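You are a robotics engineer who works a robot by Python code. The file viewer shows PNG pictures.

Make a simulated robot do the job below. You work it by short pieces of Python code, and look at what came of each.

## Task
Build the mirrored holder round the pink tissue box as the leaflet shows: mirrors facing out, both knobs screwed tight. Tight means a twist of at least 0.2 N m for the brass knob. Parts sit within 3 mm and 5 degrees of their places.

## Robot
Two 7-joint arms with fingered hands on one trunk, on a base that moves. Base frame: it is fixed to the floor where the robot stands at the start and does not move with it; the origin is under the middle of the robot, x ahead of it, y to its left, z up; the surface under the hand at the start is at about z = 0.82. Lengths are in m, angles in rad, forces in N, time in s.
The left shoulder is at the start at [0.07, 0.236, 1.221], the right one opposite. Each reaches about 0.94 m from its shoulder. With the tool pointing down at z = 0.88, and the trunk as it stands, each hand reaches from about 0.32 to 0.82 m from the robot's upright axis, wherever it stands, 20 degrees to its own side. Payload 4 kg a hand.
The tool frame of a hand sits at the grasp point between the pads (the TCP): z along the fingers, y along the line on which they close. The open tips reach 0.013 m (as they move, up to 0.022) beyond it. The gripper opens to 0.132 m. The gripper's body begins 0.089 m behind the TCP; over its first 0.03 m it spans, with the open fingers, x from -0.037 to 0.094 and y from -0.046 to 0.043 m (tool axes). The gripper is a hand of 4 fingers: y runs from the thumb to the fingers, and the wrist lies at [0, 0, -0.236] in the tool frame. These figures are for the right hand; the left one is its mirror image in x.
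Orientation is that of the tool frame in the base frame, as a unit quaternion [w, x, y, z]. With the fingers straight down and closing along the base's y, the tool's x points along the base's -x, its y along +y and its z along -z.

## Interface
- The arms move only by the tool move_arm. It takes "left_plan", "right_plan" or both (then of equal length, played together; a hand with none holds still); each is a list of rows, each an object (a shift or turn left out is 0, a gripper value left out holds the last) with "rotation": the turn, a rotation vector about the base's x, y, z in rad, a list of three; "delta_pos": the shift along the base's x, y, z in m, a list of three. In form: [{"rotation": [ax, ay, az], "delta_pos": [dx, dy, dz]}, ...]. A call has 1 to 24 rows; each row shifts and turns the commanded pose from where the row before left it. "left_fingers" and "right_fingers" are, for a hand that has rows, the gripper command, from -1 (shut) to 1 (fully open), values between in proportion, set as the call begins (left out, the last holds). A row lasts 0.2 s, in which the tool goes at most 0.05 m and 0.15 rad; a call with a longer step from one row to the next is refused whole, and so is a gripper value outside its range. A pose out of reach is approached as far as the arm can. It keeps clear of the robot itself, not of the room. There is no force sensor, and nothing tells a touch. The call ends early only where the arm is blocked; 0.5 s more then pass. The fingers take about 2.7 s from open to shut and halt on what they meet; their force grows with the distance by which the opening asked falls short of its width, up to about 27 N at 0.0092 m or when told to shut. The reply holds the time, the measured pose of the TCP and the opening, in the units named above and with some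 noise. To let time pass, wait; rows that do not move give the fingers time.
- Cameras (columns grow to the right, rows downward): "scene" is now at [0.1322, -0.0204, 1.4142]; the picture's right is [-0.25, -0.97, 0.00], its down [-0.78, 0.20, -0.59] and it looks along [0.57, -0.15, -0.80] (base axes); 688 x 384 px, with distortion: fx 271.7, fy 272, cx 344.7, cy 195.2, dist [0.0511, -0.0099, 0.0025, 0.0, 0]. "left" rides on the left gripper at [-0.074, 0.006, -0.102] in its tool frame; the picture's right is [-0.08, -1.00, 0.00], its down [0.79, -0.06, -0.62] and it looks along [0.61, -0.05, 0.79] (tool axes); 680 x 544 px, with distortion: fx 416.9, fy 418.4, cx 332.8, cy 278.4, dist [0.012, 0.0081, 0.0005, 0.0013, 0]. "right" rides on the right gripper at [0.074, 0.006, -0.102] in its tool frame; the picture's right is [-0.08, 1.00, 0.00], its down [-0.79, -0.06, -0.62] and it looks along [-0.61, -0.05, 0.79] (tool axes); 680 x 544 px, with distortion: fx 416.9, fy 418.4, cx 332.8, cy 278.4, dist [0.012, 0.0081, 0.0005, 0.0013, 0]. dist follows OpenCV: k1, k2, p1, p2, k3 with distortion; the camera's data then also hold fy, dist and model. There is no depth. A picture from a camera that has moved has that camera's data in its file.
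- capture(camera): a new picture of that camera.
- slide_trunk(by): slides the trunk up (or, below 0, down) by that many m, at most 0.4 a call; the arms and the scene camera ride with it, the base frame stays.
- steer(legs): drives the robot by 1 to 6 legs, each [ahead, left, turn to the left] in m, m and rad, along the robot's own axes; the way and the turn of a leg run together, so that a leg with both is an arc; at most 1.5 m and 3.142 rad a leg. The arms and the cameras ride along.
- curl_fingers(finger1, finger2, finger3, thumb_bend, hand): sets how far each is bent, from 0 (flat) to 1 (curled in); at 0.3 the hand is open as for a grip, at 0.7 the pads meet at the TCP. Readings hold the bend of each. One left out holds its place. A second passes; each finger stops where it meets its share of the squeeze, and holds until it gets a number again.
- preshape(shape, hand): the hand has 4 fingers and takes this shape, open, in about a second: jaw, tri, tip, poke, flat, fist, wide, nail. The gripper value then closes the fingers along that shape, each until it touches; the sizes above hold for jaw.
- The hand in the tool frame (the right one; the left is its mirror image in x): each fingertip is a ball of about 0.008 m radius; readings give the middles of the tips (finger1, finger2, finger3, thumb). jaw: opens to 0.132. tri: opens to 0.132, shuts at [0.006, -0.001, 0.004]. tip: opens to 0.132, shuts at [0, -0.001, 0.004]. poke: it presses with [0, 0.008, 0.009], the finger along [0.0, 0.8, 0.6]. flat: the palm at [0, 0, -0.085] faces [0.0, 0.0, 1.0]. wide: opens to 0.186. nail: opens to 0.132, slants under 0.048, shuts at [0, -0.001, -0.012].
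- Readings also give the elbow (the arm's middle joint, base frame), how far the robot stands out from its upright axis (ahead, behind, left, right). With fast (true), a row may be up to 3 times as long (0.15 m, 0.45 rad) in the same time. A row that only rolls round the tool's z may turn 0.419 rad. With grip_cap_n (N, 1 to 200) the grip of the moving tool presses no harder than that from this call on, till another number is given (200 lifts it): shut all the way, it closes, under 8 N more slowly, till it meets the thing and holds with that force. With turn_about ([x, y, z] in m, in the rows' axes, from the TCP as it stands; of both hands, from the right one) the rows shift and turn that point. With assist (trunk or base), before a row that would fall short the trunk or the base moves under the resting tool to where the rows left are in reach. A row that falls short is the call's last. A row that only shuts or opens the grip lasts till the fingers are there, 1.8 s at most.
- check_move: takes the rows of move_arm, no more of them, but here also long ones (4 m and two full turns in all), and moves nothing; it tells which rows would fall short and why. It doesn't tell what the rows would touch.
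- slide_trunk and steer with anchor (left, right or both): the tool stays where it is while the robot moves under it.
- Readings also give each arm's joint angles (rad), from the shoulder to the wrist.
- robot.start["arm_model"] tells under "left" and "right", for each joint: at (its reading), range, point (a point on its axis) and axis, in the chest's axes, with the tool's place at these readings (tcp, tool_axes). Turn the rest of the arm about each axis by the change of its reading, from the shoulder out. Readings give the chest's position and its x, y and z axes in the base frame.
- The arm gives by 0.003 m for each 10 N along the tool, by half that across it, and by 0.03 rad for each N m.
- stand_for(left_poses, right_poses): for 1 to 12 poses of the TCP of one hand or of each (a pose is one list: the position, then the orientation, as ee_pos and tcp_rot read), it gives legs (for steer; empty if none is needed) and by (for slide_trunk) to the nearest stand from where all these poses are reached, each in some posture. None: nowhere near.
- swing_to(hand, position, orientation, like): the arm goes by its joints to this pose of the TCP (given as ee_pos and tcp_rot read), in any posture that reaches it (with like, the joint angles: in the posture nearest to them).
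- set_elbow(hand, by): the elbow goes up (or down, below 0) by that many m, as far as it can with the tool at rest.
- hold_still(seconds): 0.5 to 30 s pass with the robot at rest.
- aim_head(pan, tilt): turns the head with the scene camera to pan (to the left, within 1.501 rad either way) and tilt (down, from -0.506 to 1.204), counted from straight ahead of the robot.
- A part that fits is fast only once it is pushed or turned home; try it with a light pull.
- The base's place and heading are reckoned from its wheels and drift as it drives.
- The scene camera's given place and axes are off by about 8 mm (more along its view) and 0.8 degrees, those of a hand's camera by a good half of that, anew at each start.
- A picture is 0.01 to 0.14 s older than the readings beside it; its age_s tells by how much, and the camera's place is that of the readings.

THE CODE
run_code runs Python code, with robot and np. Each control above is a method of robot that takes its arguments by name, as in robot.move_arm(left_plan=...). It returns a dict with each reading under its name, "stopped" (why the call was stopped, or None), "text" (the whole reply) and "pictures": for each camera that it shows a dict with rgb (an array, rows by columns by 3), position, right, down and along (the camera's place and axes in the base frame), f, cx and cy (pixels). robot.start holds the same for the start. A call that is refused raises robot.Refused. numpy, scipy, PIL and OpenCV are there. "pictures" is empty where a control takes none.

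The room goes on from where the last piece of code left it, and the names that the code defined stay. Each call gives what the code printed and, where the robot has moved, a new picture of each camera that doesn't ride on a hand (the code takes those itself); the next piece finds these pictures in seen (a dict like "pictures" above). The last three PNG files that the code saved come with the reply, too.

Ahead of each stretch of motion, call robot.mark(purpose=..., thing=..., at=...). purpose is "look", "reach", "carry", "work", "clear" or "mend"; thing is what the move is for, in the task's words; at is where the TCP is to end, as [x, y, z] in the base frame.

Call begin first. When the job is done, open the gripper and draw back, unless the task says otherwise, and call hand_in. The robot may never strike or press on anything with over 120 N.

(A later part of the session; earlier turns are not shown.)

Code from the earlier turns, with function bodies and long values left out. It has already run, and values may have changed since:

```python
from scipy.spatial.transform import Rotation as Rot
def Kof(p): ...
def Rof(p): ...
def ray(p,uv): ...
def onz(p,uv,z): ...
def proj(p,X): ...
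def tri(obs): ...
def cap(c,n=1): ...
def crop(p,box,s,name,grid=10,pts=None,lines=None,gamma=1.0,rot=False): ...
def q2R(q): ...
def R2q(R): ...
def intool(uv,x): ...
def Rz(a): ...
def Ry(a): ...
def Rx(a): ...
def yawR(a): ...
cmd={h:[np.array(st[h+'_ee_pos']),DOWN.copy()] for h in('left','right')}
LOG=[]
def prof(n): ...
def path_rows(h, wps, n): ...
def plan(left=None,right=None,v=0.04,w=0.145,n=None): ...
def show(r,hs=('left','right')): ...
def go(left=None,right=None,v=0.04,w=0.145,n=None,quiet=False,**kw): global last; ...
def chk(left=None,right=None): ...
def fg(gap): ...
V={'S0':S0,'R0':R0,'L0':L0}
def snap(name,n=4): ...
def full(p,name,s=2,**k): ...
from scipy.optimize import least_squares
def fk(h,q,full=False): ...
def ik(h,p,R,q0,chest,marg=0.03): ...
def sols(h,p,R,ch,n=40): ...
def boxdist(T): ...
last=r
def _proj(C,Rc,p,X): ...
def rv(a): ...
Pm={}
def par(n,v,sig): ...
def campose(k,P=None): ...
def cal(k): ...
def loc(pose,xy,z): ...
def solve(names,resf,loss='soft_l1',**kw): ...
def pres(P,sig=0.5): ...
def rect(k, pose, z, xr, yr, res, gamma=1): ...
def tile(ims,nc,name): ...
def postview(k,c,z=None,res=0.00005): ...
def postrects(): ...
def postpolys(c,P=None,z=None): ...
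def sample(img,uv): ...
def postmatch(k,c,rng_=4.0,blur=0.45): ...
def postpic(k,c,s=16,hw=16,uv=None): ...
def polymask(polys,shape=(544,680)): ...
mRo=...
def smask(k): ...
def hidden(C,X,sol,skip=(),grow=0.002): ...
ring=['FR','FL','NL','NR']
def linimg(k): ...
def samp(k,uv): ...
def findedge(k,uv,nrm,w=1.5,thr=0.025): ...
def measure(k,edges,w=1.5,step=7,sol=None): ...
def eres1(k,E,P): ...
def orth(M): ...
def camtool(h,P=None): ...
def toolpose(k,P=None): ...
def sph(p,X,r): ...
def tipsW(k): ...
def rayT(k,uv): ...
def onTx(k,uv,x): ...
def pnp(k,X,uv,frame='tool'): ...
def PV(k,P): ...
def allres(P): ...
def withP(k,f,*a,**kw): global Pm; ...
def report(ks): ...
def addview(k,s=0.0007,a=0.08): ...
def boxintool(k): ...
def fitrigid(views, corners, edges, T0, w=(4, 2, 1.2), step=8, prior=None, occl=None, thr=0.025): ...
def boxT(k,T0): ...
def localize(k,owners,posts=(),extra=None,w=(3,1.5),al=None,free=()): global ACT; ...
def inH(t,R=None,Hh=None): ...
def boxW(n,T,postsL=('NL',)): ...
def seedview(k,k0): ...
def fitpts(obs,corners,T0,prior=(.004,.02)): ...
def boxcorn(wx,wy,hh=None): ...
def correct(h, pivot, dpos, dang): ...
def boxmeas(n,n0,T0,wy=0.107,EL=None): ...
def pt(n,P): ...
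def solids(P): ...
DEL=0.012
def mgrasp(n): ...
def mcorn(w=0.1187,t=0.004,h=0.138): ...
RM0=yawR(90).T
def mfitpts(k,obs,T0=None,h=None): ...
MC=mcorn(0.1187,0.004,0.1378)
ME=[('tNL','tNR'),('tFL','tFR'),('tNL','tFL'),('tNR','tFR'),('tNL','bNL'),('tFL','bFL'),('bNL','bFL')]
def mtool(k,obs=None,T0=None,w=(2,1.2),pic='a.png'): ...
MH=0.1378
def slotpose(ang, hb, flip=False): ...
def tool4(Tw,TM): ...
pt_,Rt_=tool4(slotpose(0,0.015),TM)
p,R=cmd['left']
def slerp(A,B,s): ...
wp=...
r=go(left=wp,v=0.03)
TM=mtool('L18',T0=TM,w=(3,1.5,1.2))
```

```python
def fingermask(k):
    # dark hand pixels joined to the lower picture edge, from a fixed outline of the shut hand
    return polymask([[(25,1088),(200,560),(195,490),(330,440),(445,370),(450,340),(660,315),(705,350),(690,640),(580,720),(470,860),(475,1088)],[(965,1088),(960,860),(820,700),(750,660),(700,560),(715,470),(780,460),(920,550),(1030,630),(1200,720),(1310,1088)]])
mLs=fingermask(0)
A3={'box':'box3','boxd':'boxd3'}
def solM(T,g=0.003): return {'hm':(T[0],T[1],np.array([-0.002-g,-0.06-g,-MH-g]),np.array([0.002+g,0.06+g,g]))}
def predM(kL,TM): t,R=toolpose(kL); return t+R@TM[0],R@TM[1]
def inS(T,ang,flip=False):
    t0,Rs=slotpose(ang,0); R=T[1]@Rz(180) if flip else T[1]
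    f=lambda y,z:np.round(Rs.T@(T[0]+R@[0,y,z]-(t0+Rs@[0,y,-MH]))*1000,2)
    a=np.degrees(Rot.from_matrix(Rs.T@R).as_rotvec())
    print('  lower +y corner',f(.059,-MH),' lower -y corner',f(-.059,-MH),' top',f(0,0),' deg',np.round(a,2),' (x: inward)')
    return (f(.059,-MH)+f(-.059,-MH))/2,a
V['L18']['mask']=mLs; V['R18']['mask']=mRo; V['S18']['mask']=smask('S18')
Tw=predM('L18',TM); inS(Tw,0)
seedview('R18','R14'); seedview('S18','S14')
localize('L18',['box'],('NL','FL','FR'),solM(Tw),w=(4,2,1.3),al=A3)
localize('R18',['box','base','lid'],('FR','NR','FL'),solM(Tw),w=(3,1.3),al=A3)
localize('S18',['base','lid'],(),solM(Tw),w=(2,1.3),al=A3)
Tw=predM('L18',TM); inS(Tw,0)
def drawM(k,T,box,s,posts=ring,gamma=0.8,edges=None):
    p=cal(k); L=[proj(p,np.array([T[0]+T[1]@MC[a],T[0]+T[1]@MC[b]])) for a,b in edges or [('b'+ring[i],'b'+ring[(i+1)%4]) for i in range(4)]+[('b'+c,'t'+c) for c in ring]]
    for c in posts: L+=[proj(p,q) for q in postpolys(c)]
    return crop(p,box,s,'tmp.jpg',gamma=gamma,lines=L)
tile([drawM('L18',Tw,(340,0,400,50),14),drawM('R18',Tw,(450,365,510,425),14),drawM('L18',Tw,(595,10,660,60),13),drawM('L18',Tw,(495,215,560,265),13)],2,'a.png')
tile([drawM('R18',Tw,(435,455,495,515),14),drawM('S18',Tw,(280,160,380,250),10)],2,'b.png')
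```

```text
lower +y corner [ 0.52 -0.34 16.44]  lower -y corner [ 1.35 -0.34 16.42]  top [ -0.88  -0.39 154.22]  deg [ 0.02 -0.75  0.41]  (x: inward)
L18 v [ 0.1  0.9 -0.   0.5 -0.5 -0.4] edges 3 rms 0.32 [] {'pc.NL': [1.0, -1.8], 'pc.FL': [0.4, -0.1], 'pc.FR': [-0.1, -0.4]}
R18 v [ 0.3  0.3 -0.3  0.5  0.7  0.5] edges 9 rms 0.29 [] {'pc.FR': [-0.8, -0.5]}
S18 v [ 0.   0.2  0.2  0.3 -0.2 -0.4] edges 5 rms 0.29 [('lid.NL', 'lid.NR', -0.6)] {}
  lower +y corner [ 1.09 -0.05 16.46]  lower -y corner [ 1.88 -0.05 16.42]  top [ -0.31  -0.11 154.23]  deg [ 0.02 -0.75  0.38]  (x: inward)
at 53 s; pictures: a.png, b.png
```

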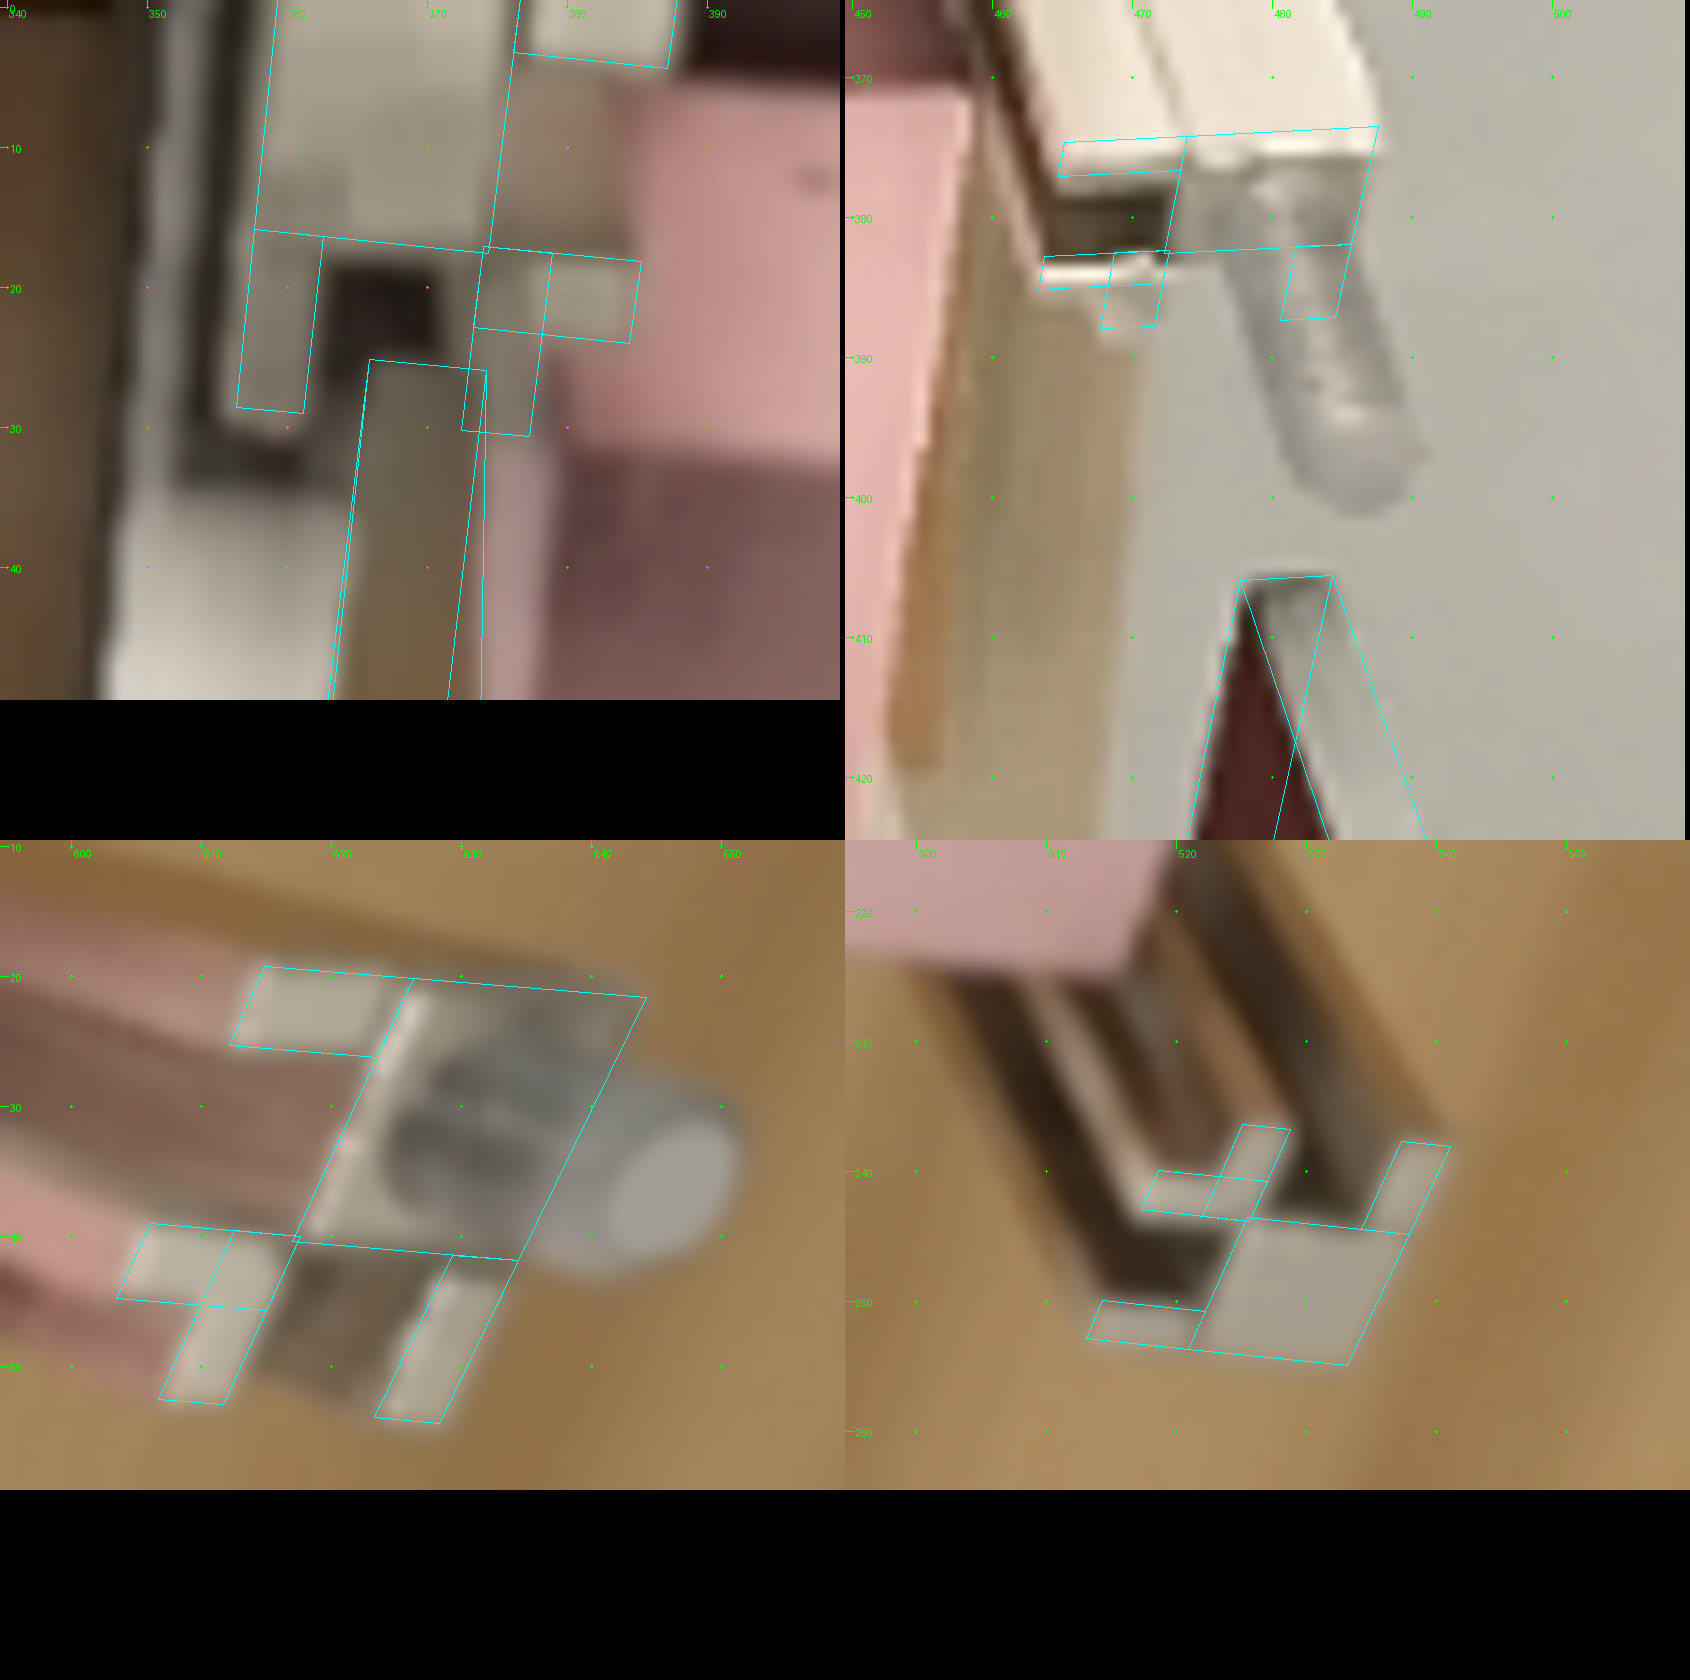

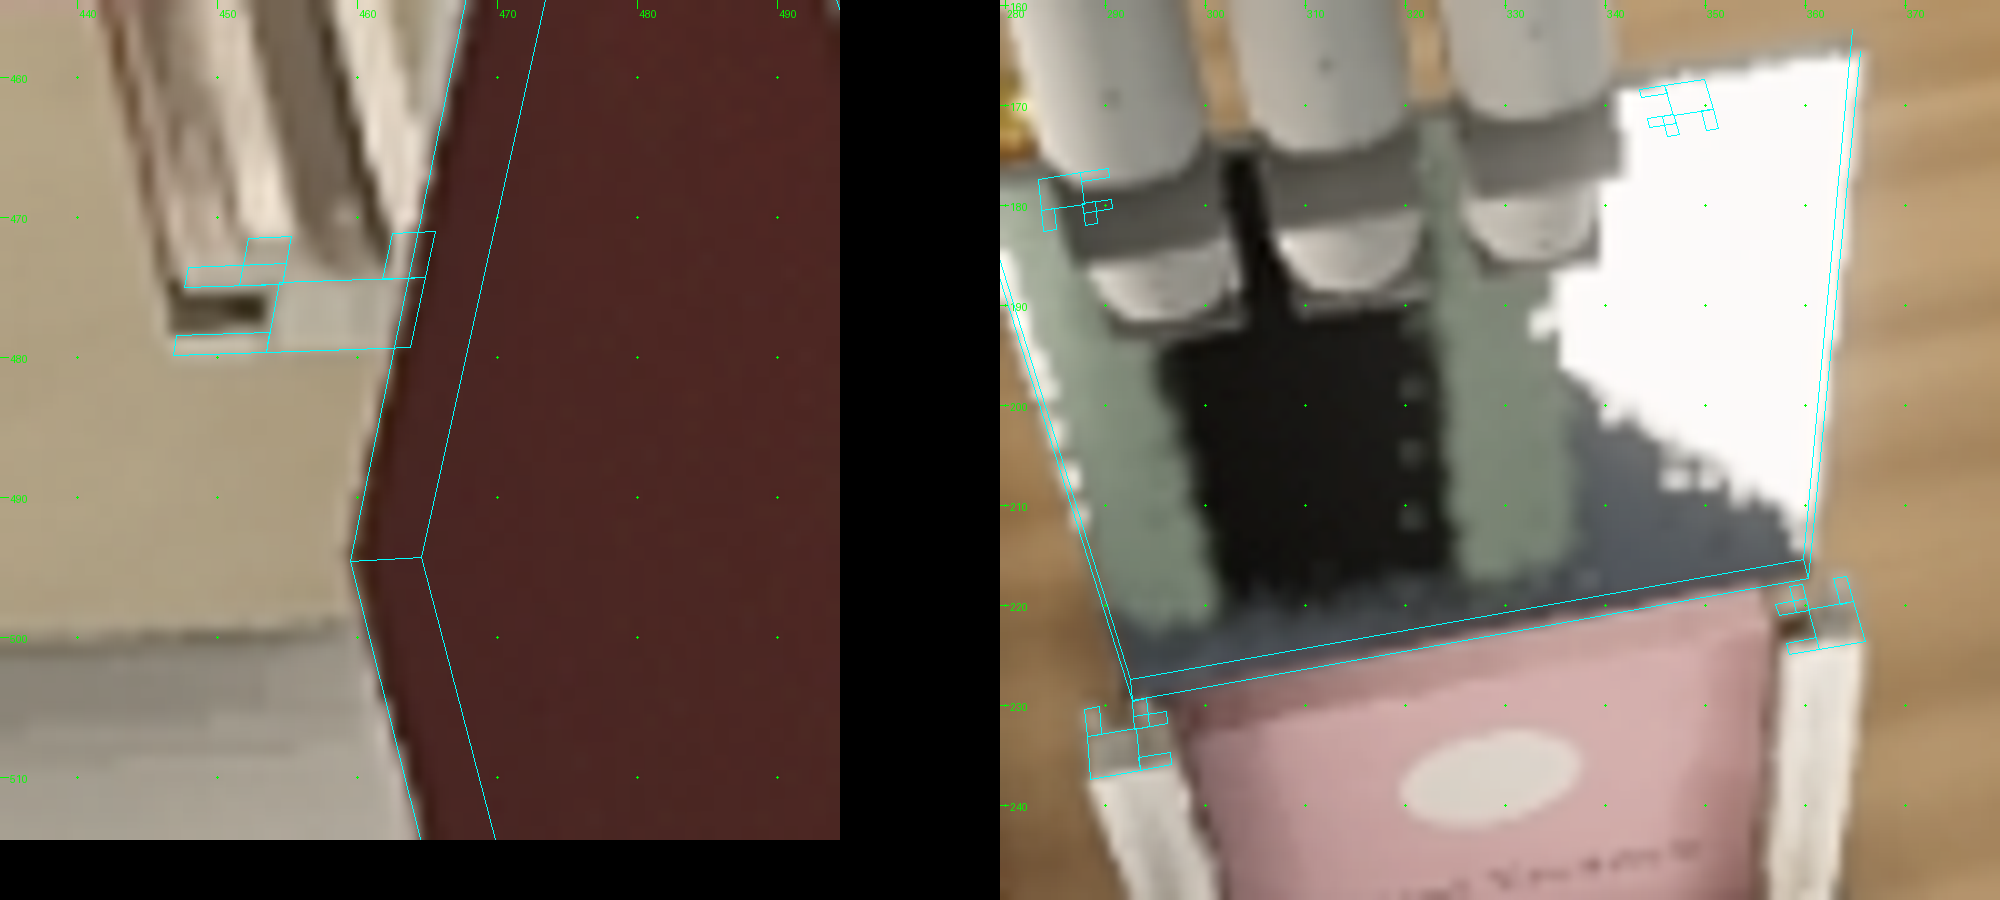

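```python
def adjust(Tw,ang,dpos,dang,h='left'):
    # shift/turn the held mirror about its lower edge's middle, in the slot's axes (mm, deg)
    Rs=slotpose(ang,0)[1]; piv=Tw[0]+Tw[1]@[0,0,-MH]; dR=rv(Rs@np.radians(dang)); p,R=cmd[h]
    return piv+dR@(p-piv)+Rs@np.array(dpos)/1000,dR@R
p,R=adjust(Tw,0,[-1.7,0,-13],[0,0.75,-0.25])
r=go(left=(p,R),n=3)
def mstate(n,n0,ang,postsL,postsR,flip=False,T0=None):
    global TM
    kL,kR,kS='L%s'%n,'R%s'%n,'S%s'%n
    for k in(kL,kR,kS): snap(k); addview(k)
    TM=mtool(kL,T0=T0 or TM,w=(3,1.5,1.2),pic=None)
    V[kL]['mask']=mLs; V[kR]['mask']=mRo; V[kS]['mask']=smask(kS); seedview(kR,'R%s'%n0); seedview(kS,'S%s'%n0)
    Tw=predM(kL,TM)
    localize(kL,['box'],postsL,solM(Tw),w=(4,2,1.3),al=A3)
    Tw=predM(kL,TM)
    localize(kR,['box','base','lid'],postsR,solM(Tw),w=(3,1.3),al=A3)
    inS(Tw,ang,flip); return Tw
def around(k,T,c,hw=28,s=14,posts=ring,raw=False):
    u,v=np.round(proj(cal(k),pt('pc.'+c,Pm))).astype(int); v=min(max(v,hw),544-hw)
    if raw: return crop(V[k],(u-hw,v-hw,u+hw,v+hw),s,'tmp.jpg',gamma=0.8)
    return drawM(k,T,(u-hw,v-hw,u+hw,v+hw),s,posts)
Tw=mstate(19,18,0,('FL','FR'),('FR','NR','FL'))
tile([around('L19',Tw,'NL'),around('R19',Tw,'NR'),around('L19',Tw,'NL',raw=True),around('R19',Tw,'NR',raw=True)],2,'a.png')
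```

```text
t 54.1 stopped None
  left [0.4223, -0.0415, 1.125] err mm [-1.1  0.6  0.5] deg [-0.25  0.03 -0.09] gap 0.001 q [2.402, 0.138, -1.77, 1.895, -1.162, 0.822, 0.208]
L19 mirror top in tool [12.39  1.54 -6.95] rot [ 4.75 -0.17  0.11] bottom [ 11.99  -9.87 130.38] [('tNLtNR', 61, 0.22), ('tFLtFR', 58, -0.17), ('tNLtFL', 3, 0.01), ('tNRtFR', 1, -0.02), ('tNLbNL', 18, -0.07), ('tFLbFL', 18, 0.01)]
L19 v [-0.8  1.6  0.4  0.4 -1.   0. ] edges 3 rms 0.24 [] {'pc.FL': [0.8, -0.2]}
R19 v [ 0.7  0.4 -0.2  0.4  1.8  0.7] edges 9 rms 0.27 [] {'pc.FR': [-0.7, -0.6], 'pc.NR': [-4.9, 0.0]}
  lower +y corner [ 0.62 -0.97  3.2 ]  lower -y corner [ 0.74 -0.96  4.26]  top [  0.18   0.27 141.53]  deg [-0.51 -0.21  0.06]  (x: inward)
at 54 s; pictures: scene, a.png
```

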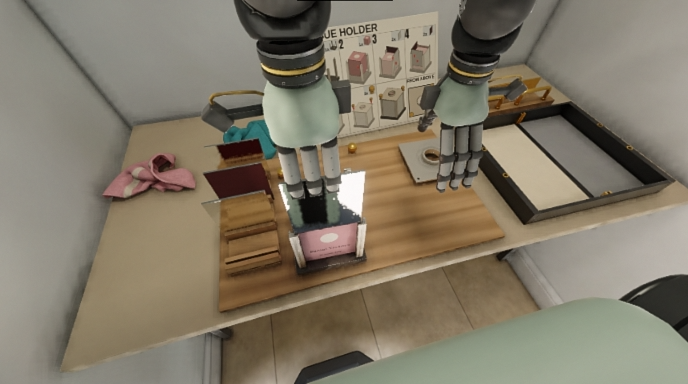

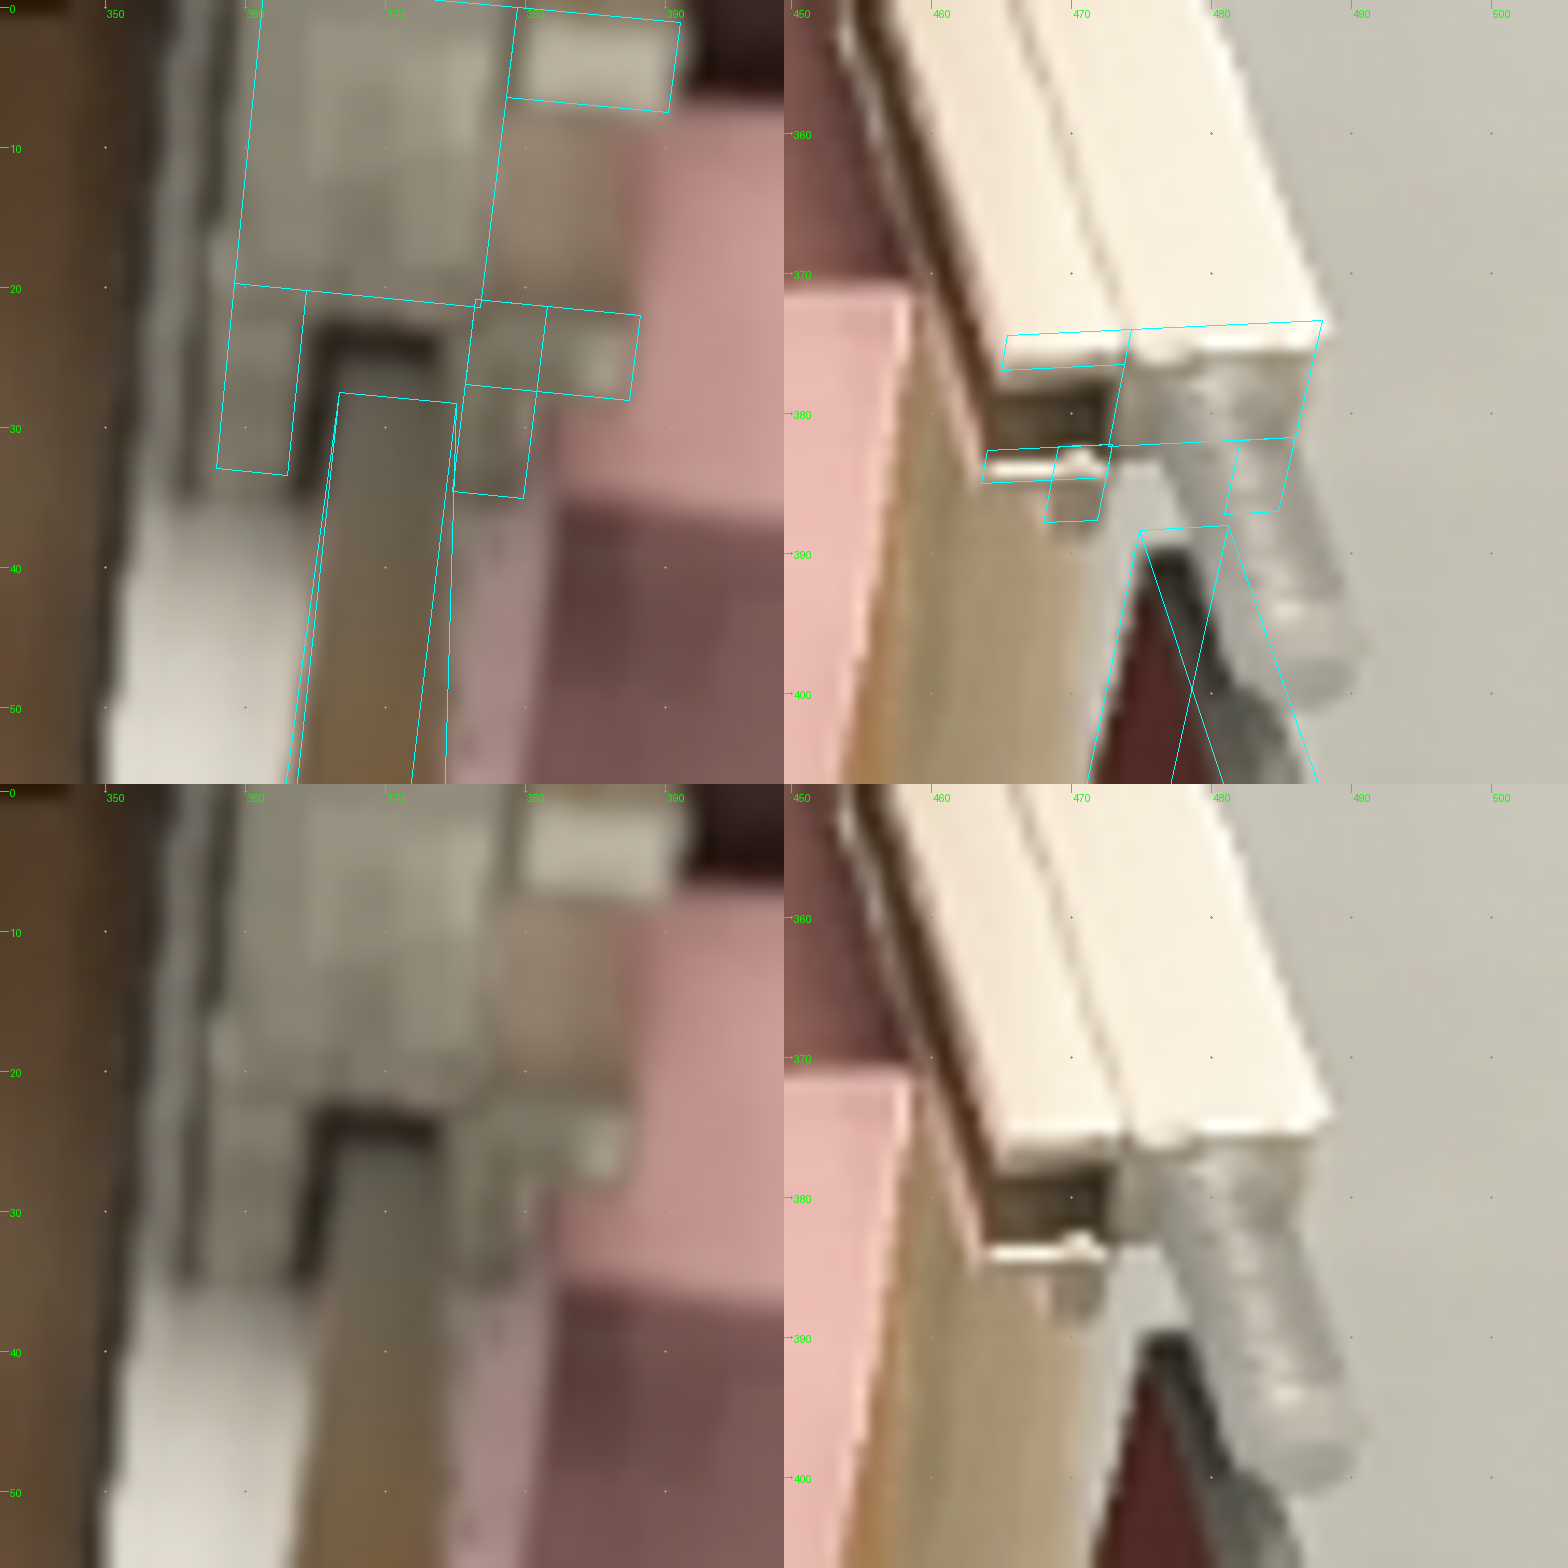

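```python
def rows(h,seq,**kw):
    # explicit poses, one per row
    global last
    out=[]; p0,R0_=cmd[h]
    for p,R in seq:
        out.append({'delta_pos':(np.array(p)-p0).tolist(),'rotation':Rot.from_matrix(R@R0_.T).as_rotvec().tolist()}); p0,R0_=np.array(p,float),R
    r=robot.move_arm(**{h+'_plan':out},**kw); cmd[h]=[p0,R0_]; last=r; LOG.append({k:x for k,x in r.items() if k!='pictures'}); show(r,[h])
    if r['stopped']: print(r['text'])
    return r
p,R=adjust(Tw,0,[-0.8,0.1,0],[0,0.15,0])
r=rows('left',[(p+[0,0,-z/1000],R) for z in(0.5,1.5,4,7.5)])
Tw=mstate(20,19,0,('FL','FR'),('FR','FL'))
tile([around('L20',Tw,'NL'),around('R20',Tw,'NR'),around('L20',Tw,'NL',raw=True),around('R20',Tw,'NR',raw=True)],2,'a.png')
```

```text
t 55.3 stopped None
  left [0.4226, -0.0424, 1.1185] err mm [-0.3 -0.4  1.5] deg [-0.1   0.03 -0.09] gap 0.001 q [2.386, 0.136, -1.772, 1.904, -1.155, 0.805, 0.216]
L20 mirror top in tool [12.5   1.52 -6.64] rot [ 4.85 -0.06  0.11] bottom [ 12.36 -10.13 130.67] [('tNLtNR', 59, 0.11), ('tFLtFR', 55, -0.1), ('tNLtFL', 3, 0.01), ('tNRtFR', 2, -0.01), ('tNLbNL', 16, -0.03), ('tFLbFL', 16, 0.04), ('bNLbFL', 1, 0.01)]
L20 v [-0.3  0.8  0.5  1.5  0.2  1.2] edges 3 rms 0.27 [] {}
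R20 v [ 0.4  0.2 -0.3  1.   1.2  0.7] edges 9 rms 0.30 [] {'pc.FR': [-0.8, -0.5]}
  lower +y corner [ 0.18 -1.78 -4.39]  lower -y corner [ 0.21 -1.78 -3.24]  top [ -0.29  -0.43 133.98]  deg [-0.56 -0.2   0.02]  (x: inward)
at 55 s; pictures: scene, a.png
```

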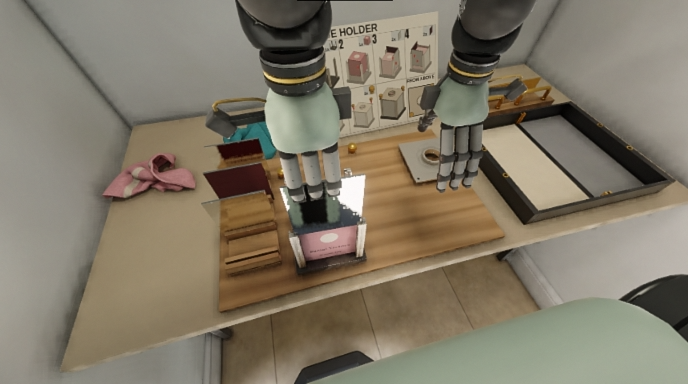

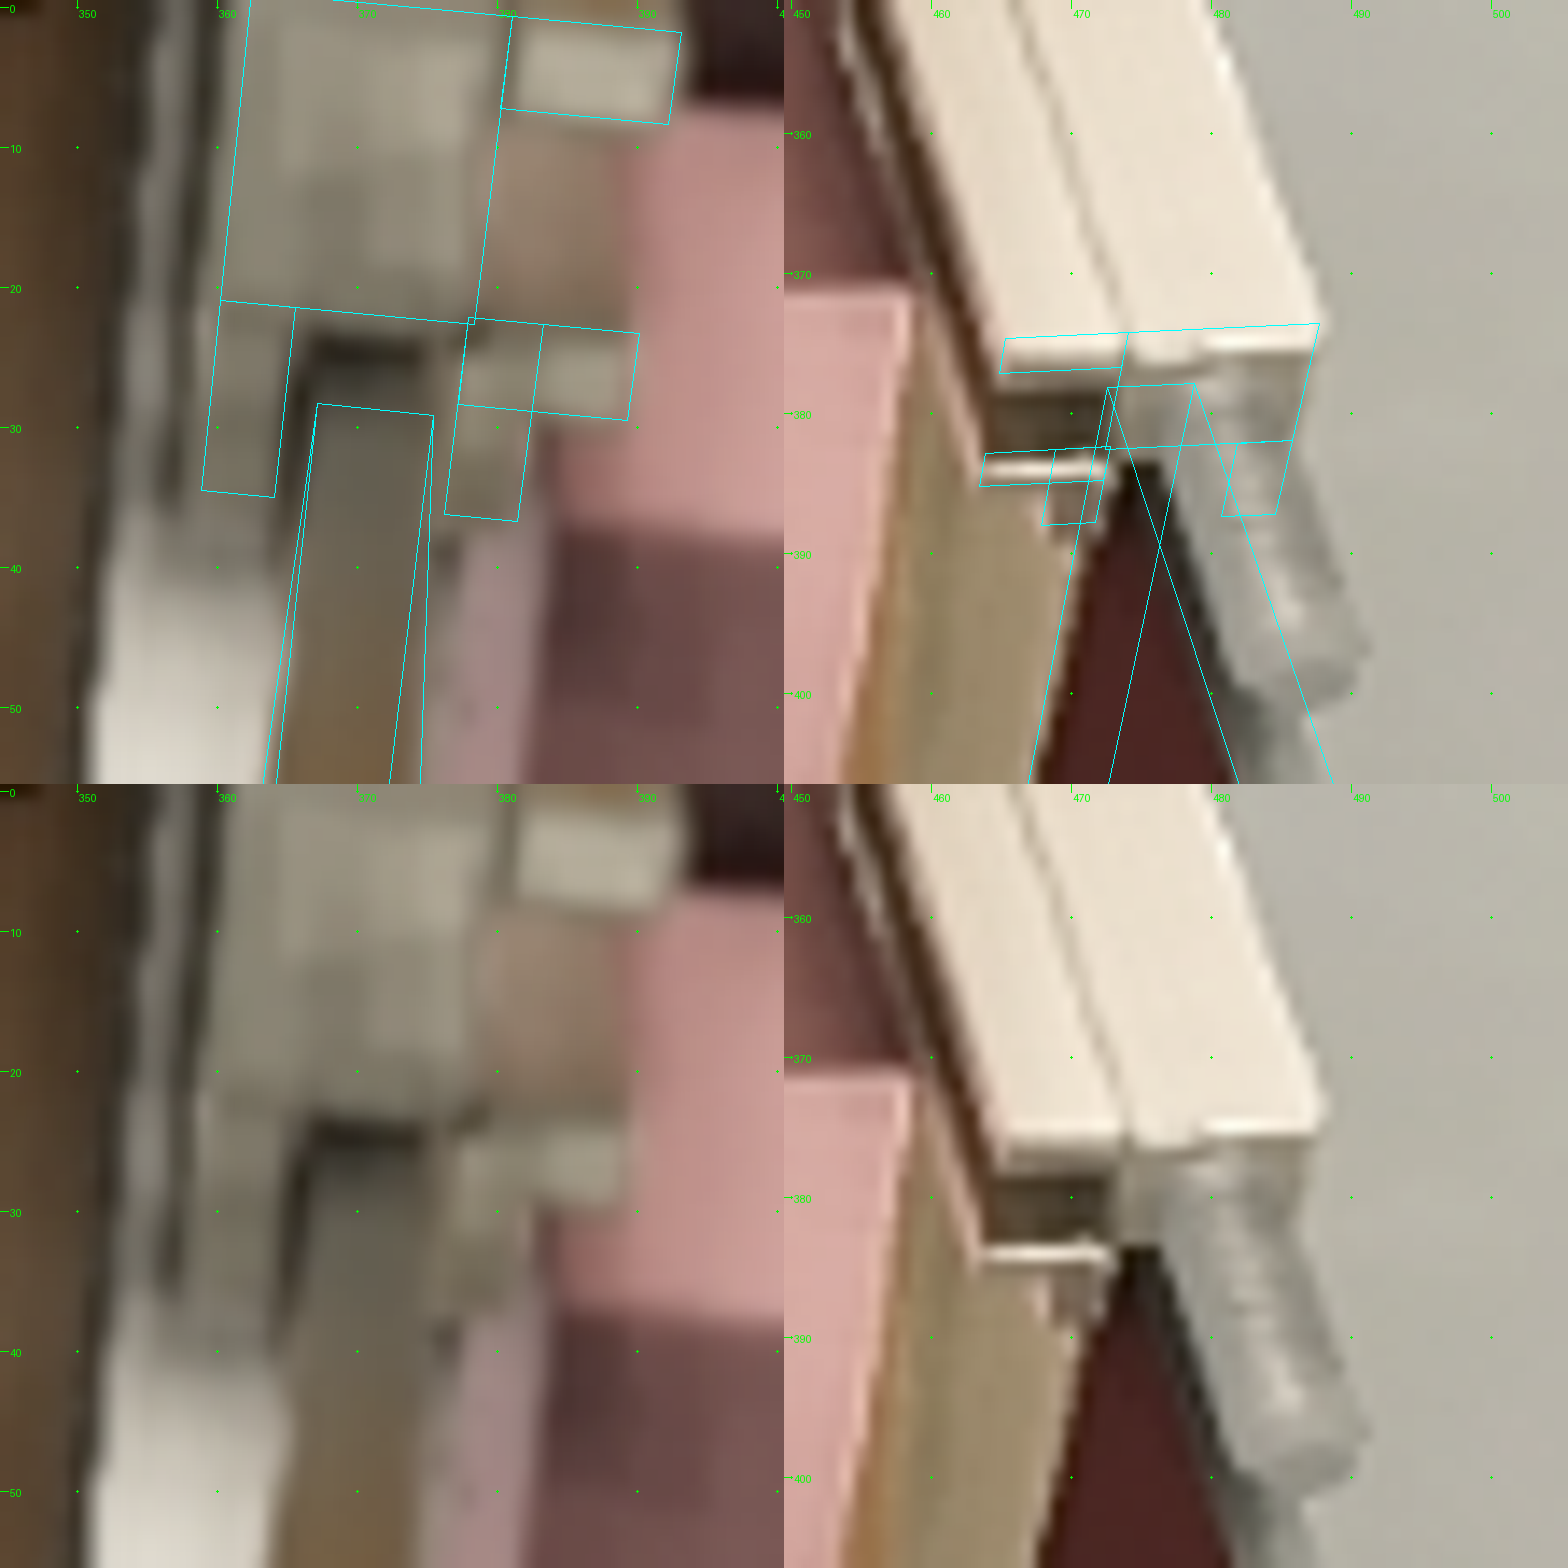

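```python
p,R=adjust(Tw,0,[0,0.7,0],[0.25,0.1,0])
r=go(left=[(p+[0,0,-0.015],R),(p+[0,0,-0.126],R)],v=0.018)
for k in('L21','R21','S21'): snap(k); addview(k)
TM2=mtool('L21',T0=TM,w=(4,2,1.2),pic=None); inS(predM('L21',TM2),0)
full(V['L21'],'a.png'); crop(V['R21'],(380,220,540,544),4,'b.png')
```

```text
t 57.7 stopped None
  left [0.4214, -0.0423, 0.9932] err mm [-1.7 -0.4  2.2] deg [-0.19 -0.06 -0.02] gap 0.0012 q [2.173, 0.082, -1.901, 2.0, -1.033, 0.508, 0.307]
L21 mirror top in tool [12.74  1.29 -5.76] rot [5.09 0.19 0.08] bottom [ 13.21 -10.95 131.49] [('tNLtNR', 52, 0.01), ('tFLtFR', 61, 0.07), ('tNLtFL', 3, -0.02), ('tNRtFR', 2, 0.01), ('tNLbNL', 4, -0.08), ('tFLbFL', 5, 0.63)]
  lower +y corner [  -0.29   -2.38 -131.02]  lower -y corner [  -0.21   -2.38 -129.81]  top [-1.1  -0.96  7.37]  deg [-0.59 -0.35  0.04]  (x: inward)
at 58 s; pictures: scene, a.png, b.png
```

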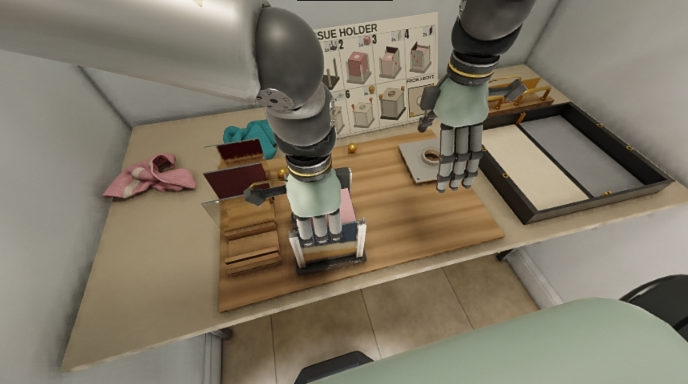

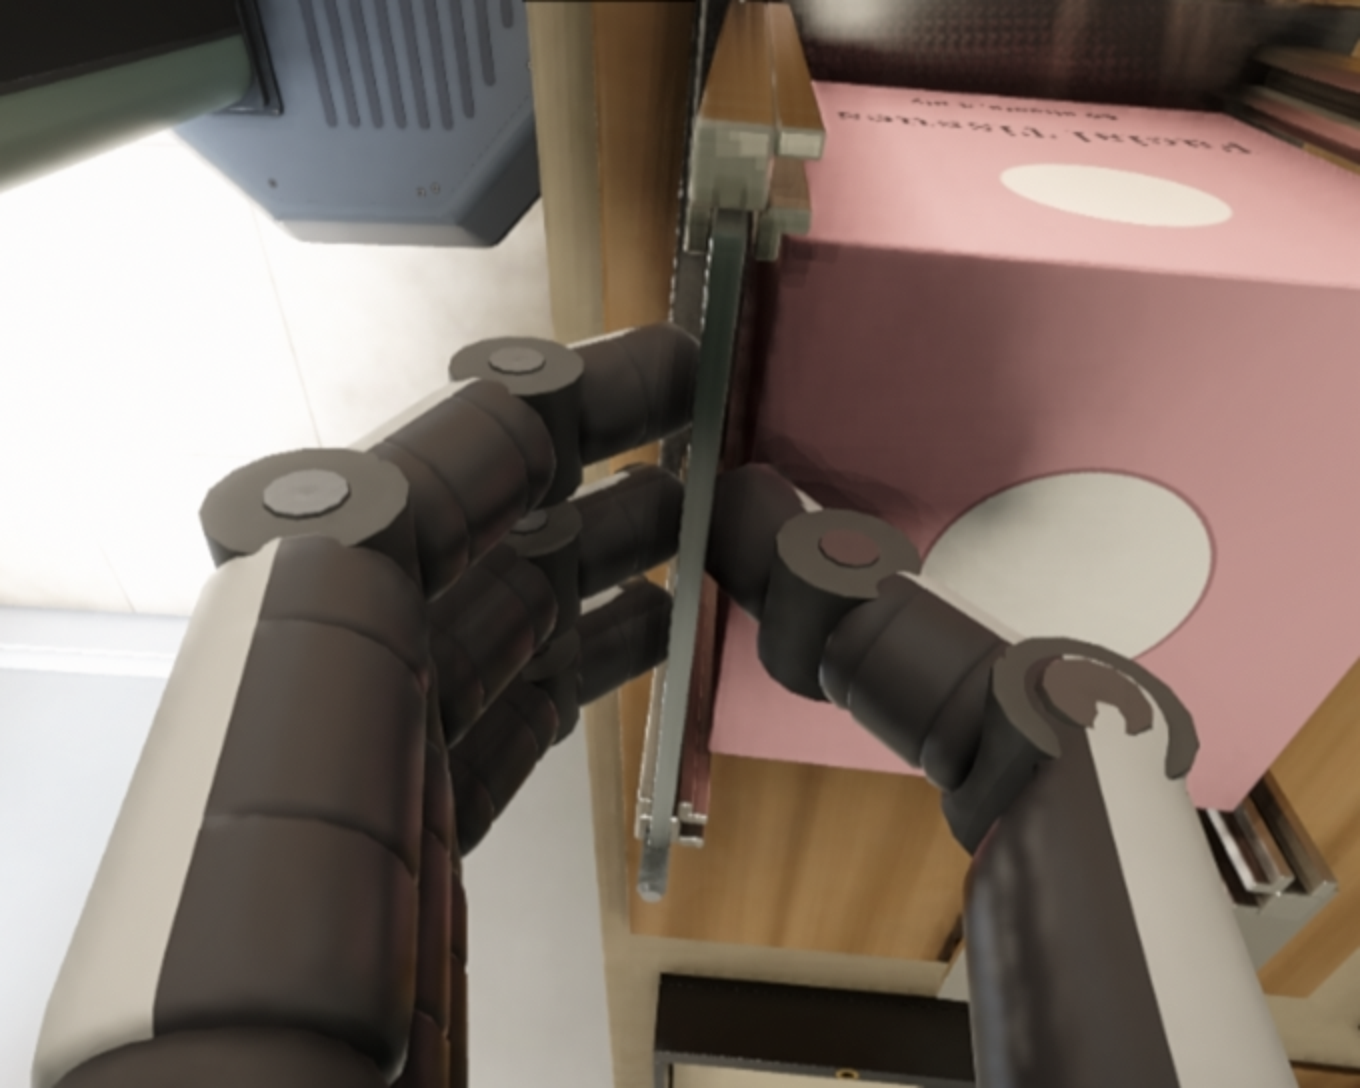

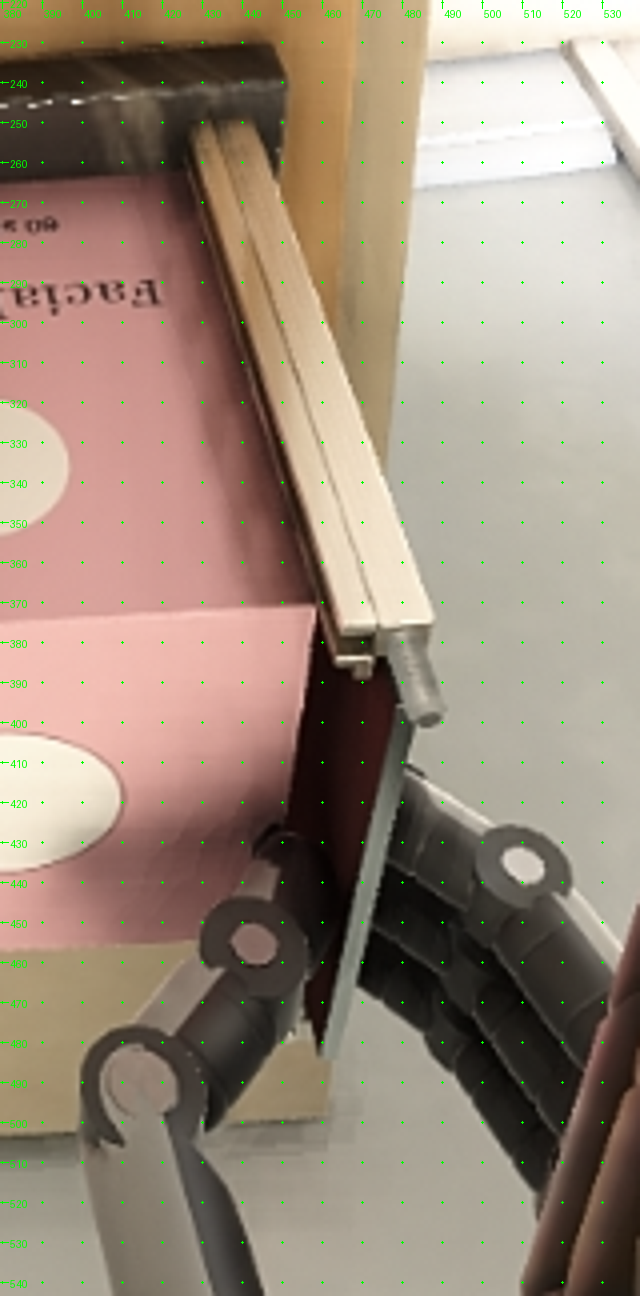

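```python
r=go(left=tuple(cmd['left']),n=4,grip_cap_n=1,left_fingers=-1)
snap('R22',1); a=crop(V['R22'],(420,340,540,520),5,'tmp.jpg')
robot.mark(purpose='clear',thing='mirror (near side)',at=(cmd['left'][0]+[0,0,0.04]).tolist())
p,R=cmd['left']
r=go(left=(p+[0,0,0.002],R),n=3,left_fingers=fg(0.024),grip_cap_n=20)
for k in('L23','R23'): snap(k); addview(k)
tile([a,crop(V['R23'],(420,340,540,520),5,'tmp.jpg')],2,'a.png'); full(V['L23'],'b.png')
```

```text
t 58.9 stopped None
  left [0.4212, -0.0422, 0.9937] err mm [-1.9 -0.3  2.7] deg [-0.19 -0.06 -0.02] gap 0.0009 q [2.175, 0.082, -1.899, 2.0, -1.033, 0.51, 0.307]
t 61.0 stopped None
  left [0.4213, -0.0407, 0.9952] err mm [-1.8  1.2  2.2] deg [-0.19 -0.06 -0.02] gap 0.0253 q [2.176, 0.084, -1.897, 1.998, -1.035, 0.511, 0.305]
at 61 s; pictures: scene, a.png, b.png
```

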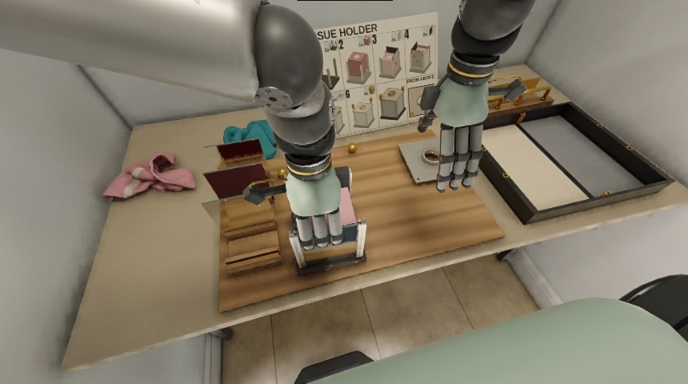

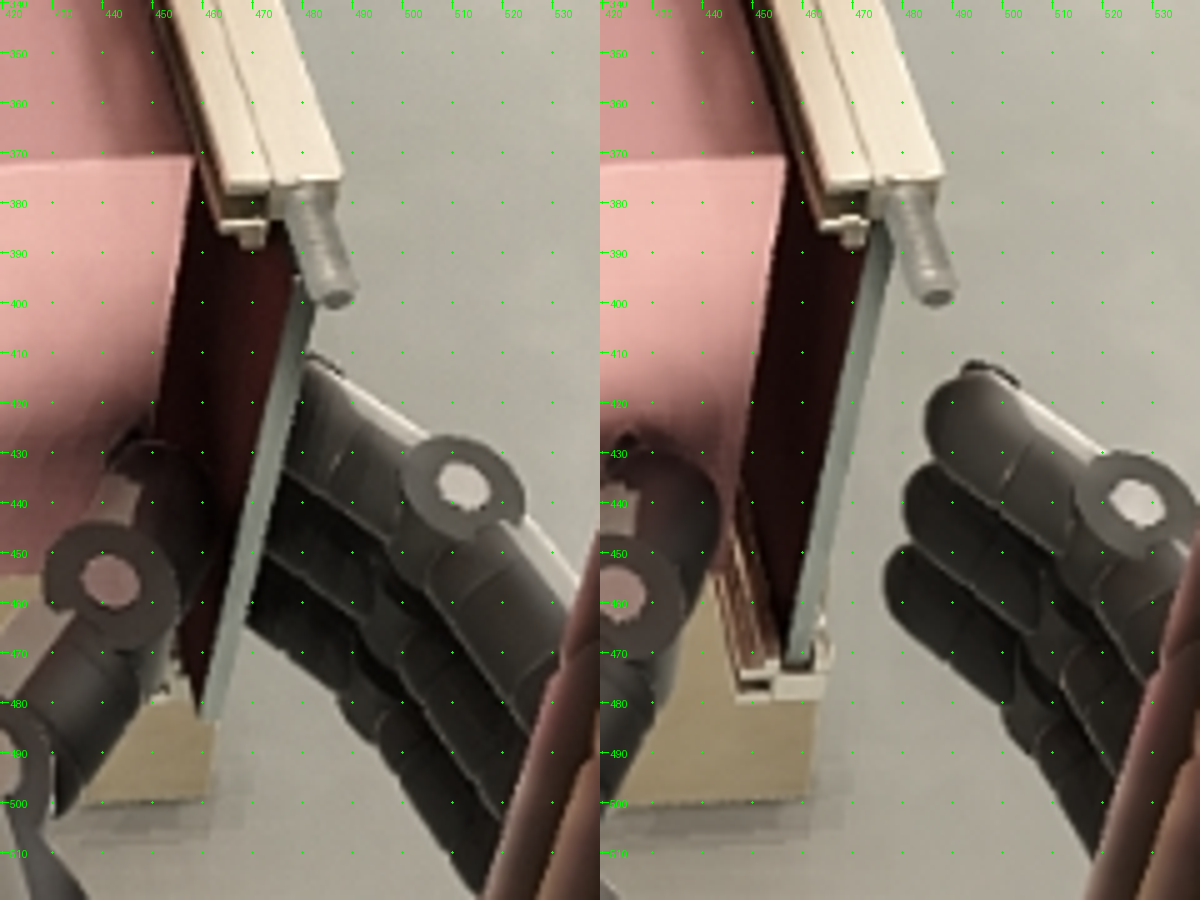

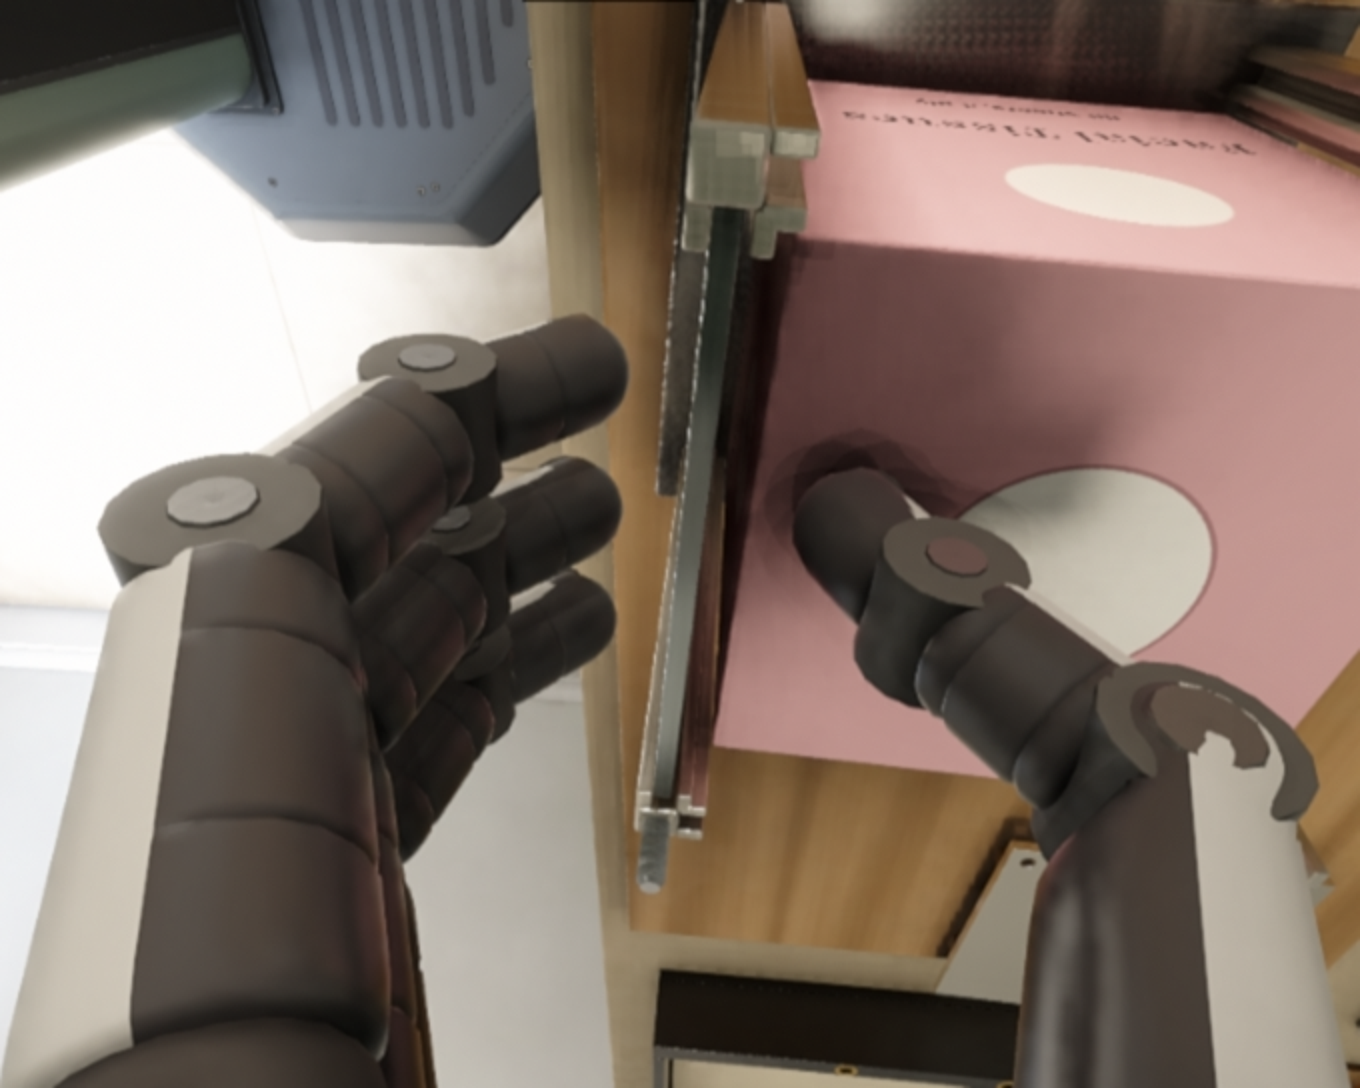

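```python
def mgrasp(n,depth=0.005):
    M=Pm[n]; return loc(M,(0.0005,DEL),Pm['Md'][2]-depth-0.002),yawR(90+np.degrees(M[2]))
g,Rg=mgrasp('M2'); p,R=cmd['left']
robot.mark(purpose='reach',thing='mirror (right side)',at=g.tolist())
wp=[(p+[0.002,0,0.028],R),((0.445,0.0,1.035),slerp(R,Rg,0.4)),((0.51,0.09,1.03),slerp(R,Rg,0.9)),(g+[0,0,0.03],Rg),(g,Rg)]
r=go(left=wp,v=0.03)
for k in('L24','R24','S24'): snap(k); addview(k)
full(V['L24'],'a.png')
TM=mtool('L24',T0=(np.array([DEL,0,-0.005]),RM0),w=(10,4,2,1.2),pic='b.png')
```

```text
t 64.0 stopped None
  left [0.5407, 0.1187, 0.9779] err mm [-0.1 -0.6  1.1] deg [0.16 0.32 0.13] gap 0.024 q [2.196, 0.414, -2.168, 1.946, -1.075, 0.417, -0.11]
L24 mirror top in tool [13.51  0.68 -3.74] rot [0.29 0.95 0.22] bottom [ 15.79  -0.01 134.04] [('tNLtNR', 33, 0.24), ('tFLtFR', 44, -0.16), ('tNLtFL', 1, 0.02), ('tNLbNL', 9, 0.38), ('tFLbFL', 13, -0.18), ('bNLbFL', 1, -0.07)]
at 64 s; pictures: scene, a.png, b.png
```

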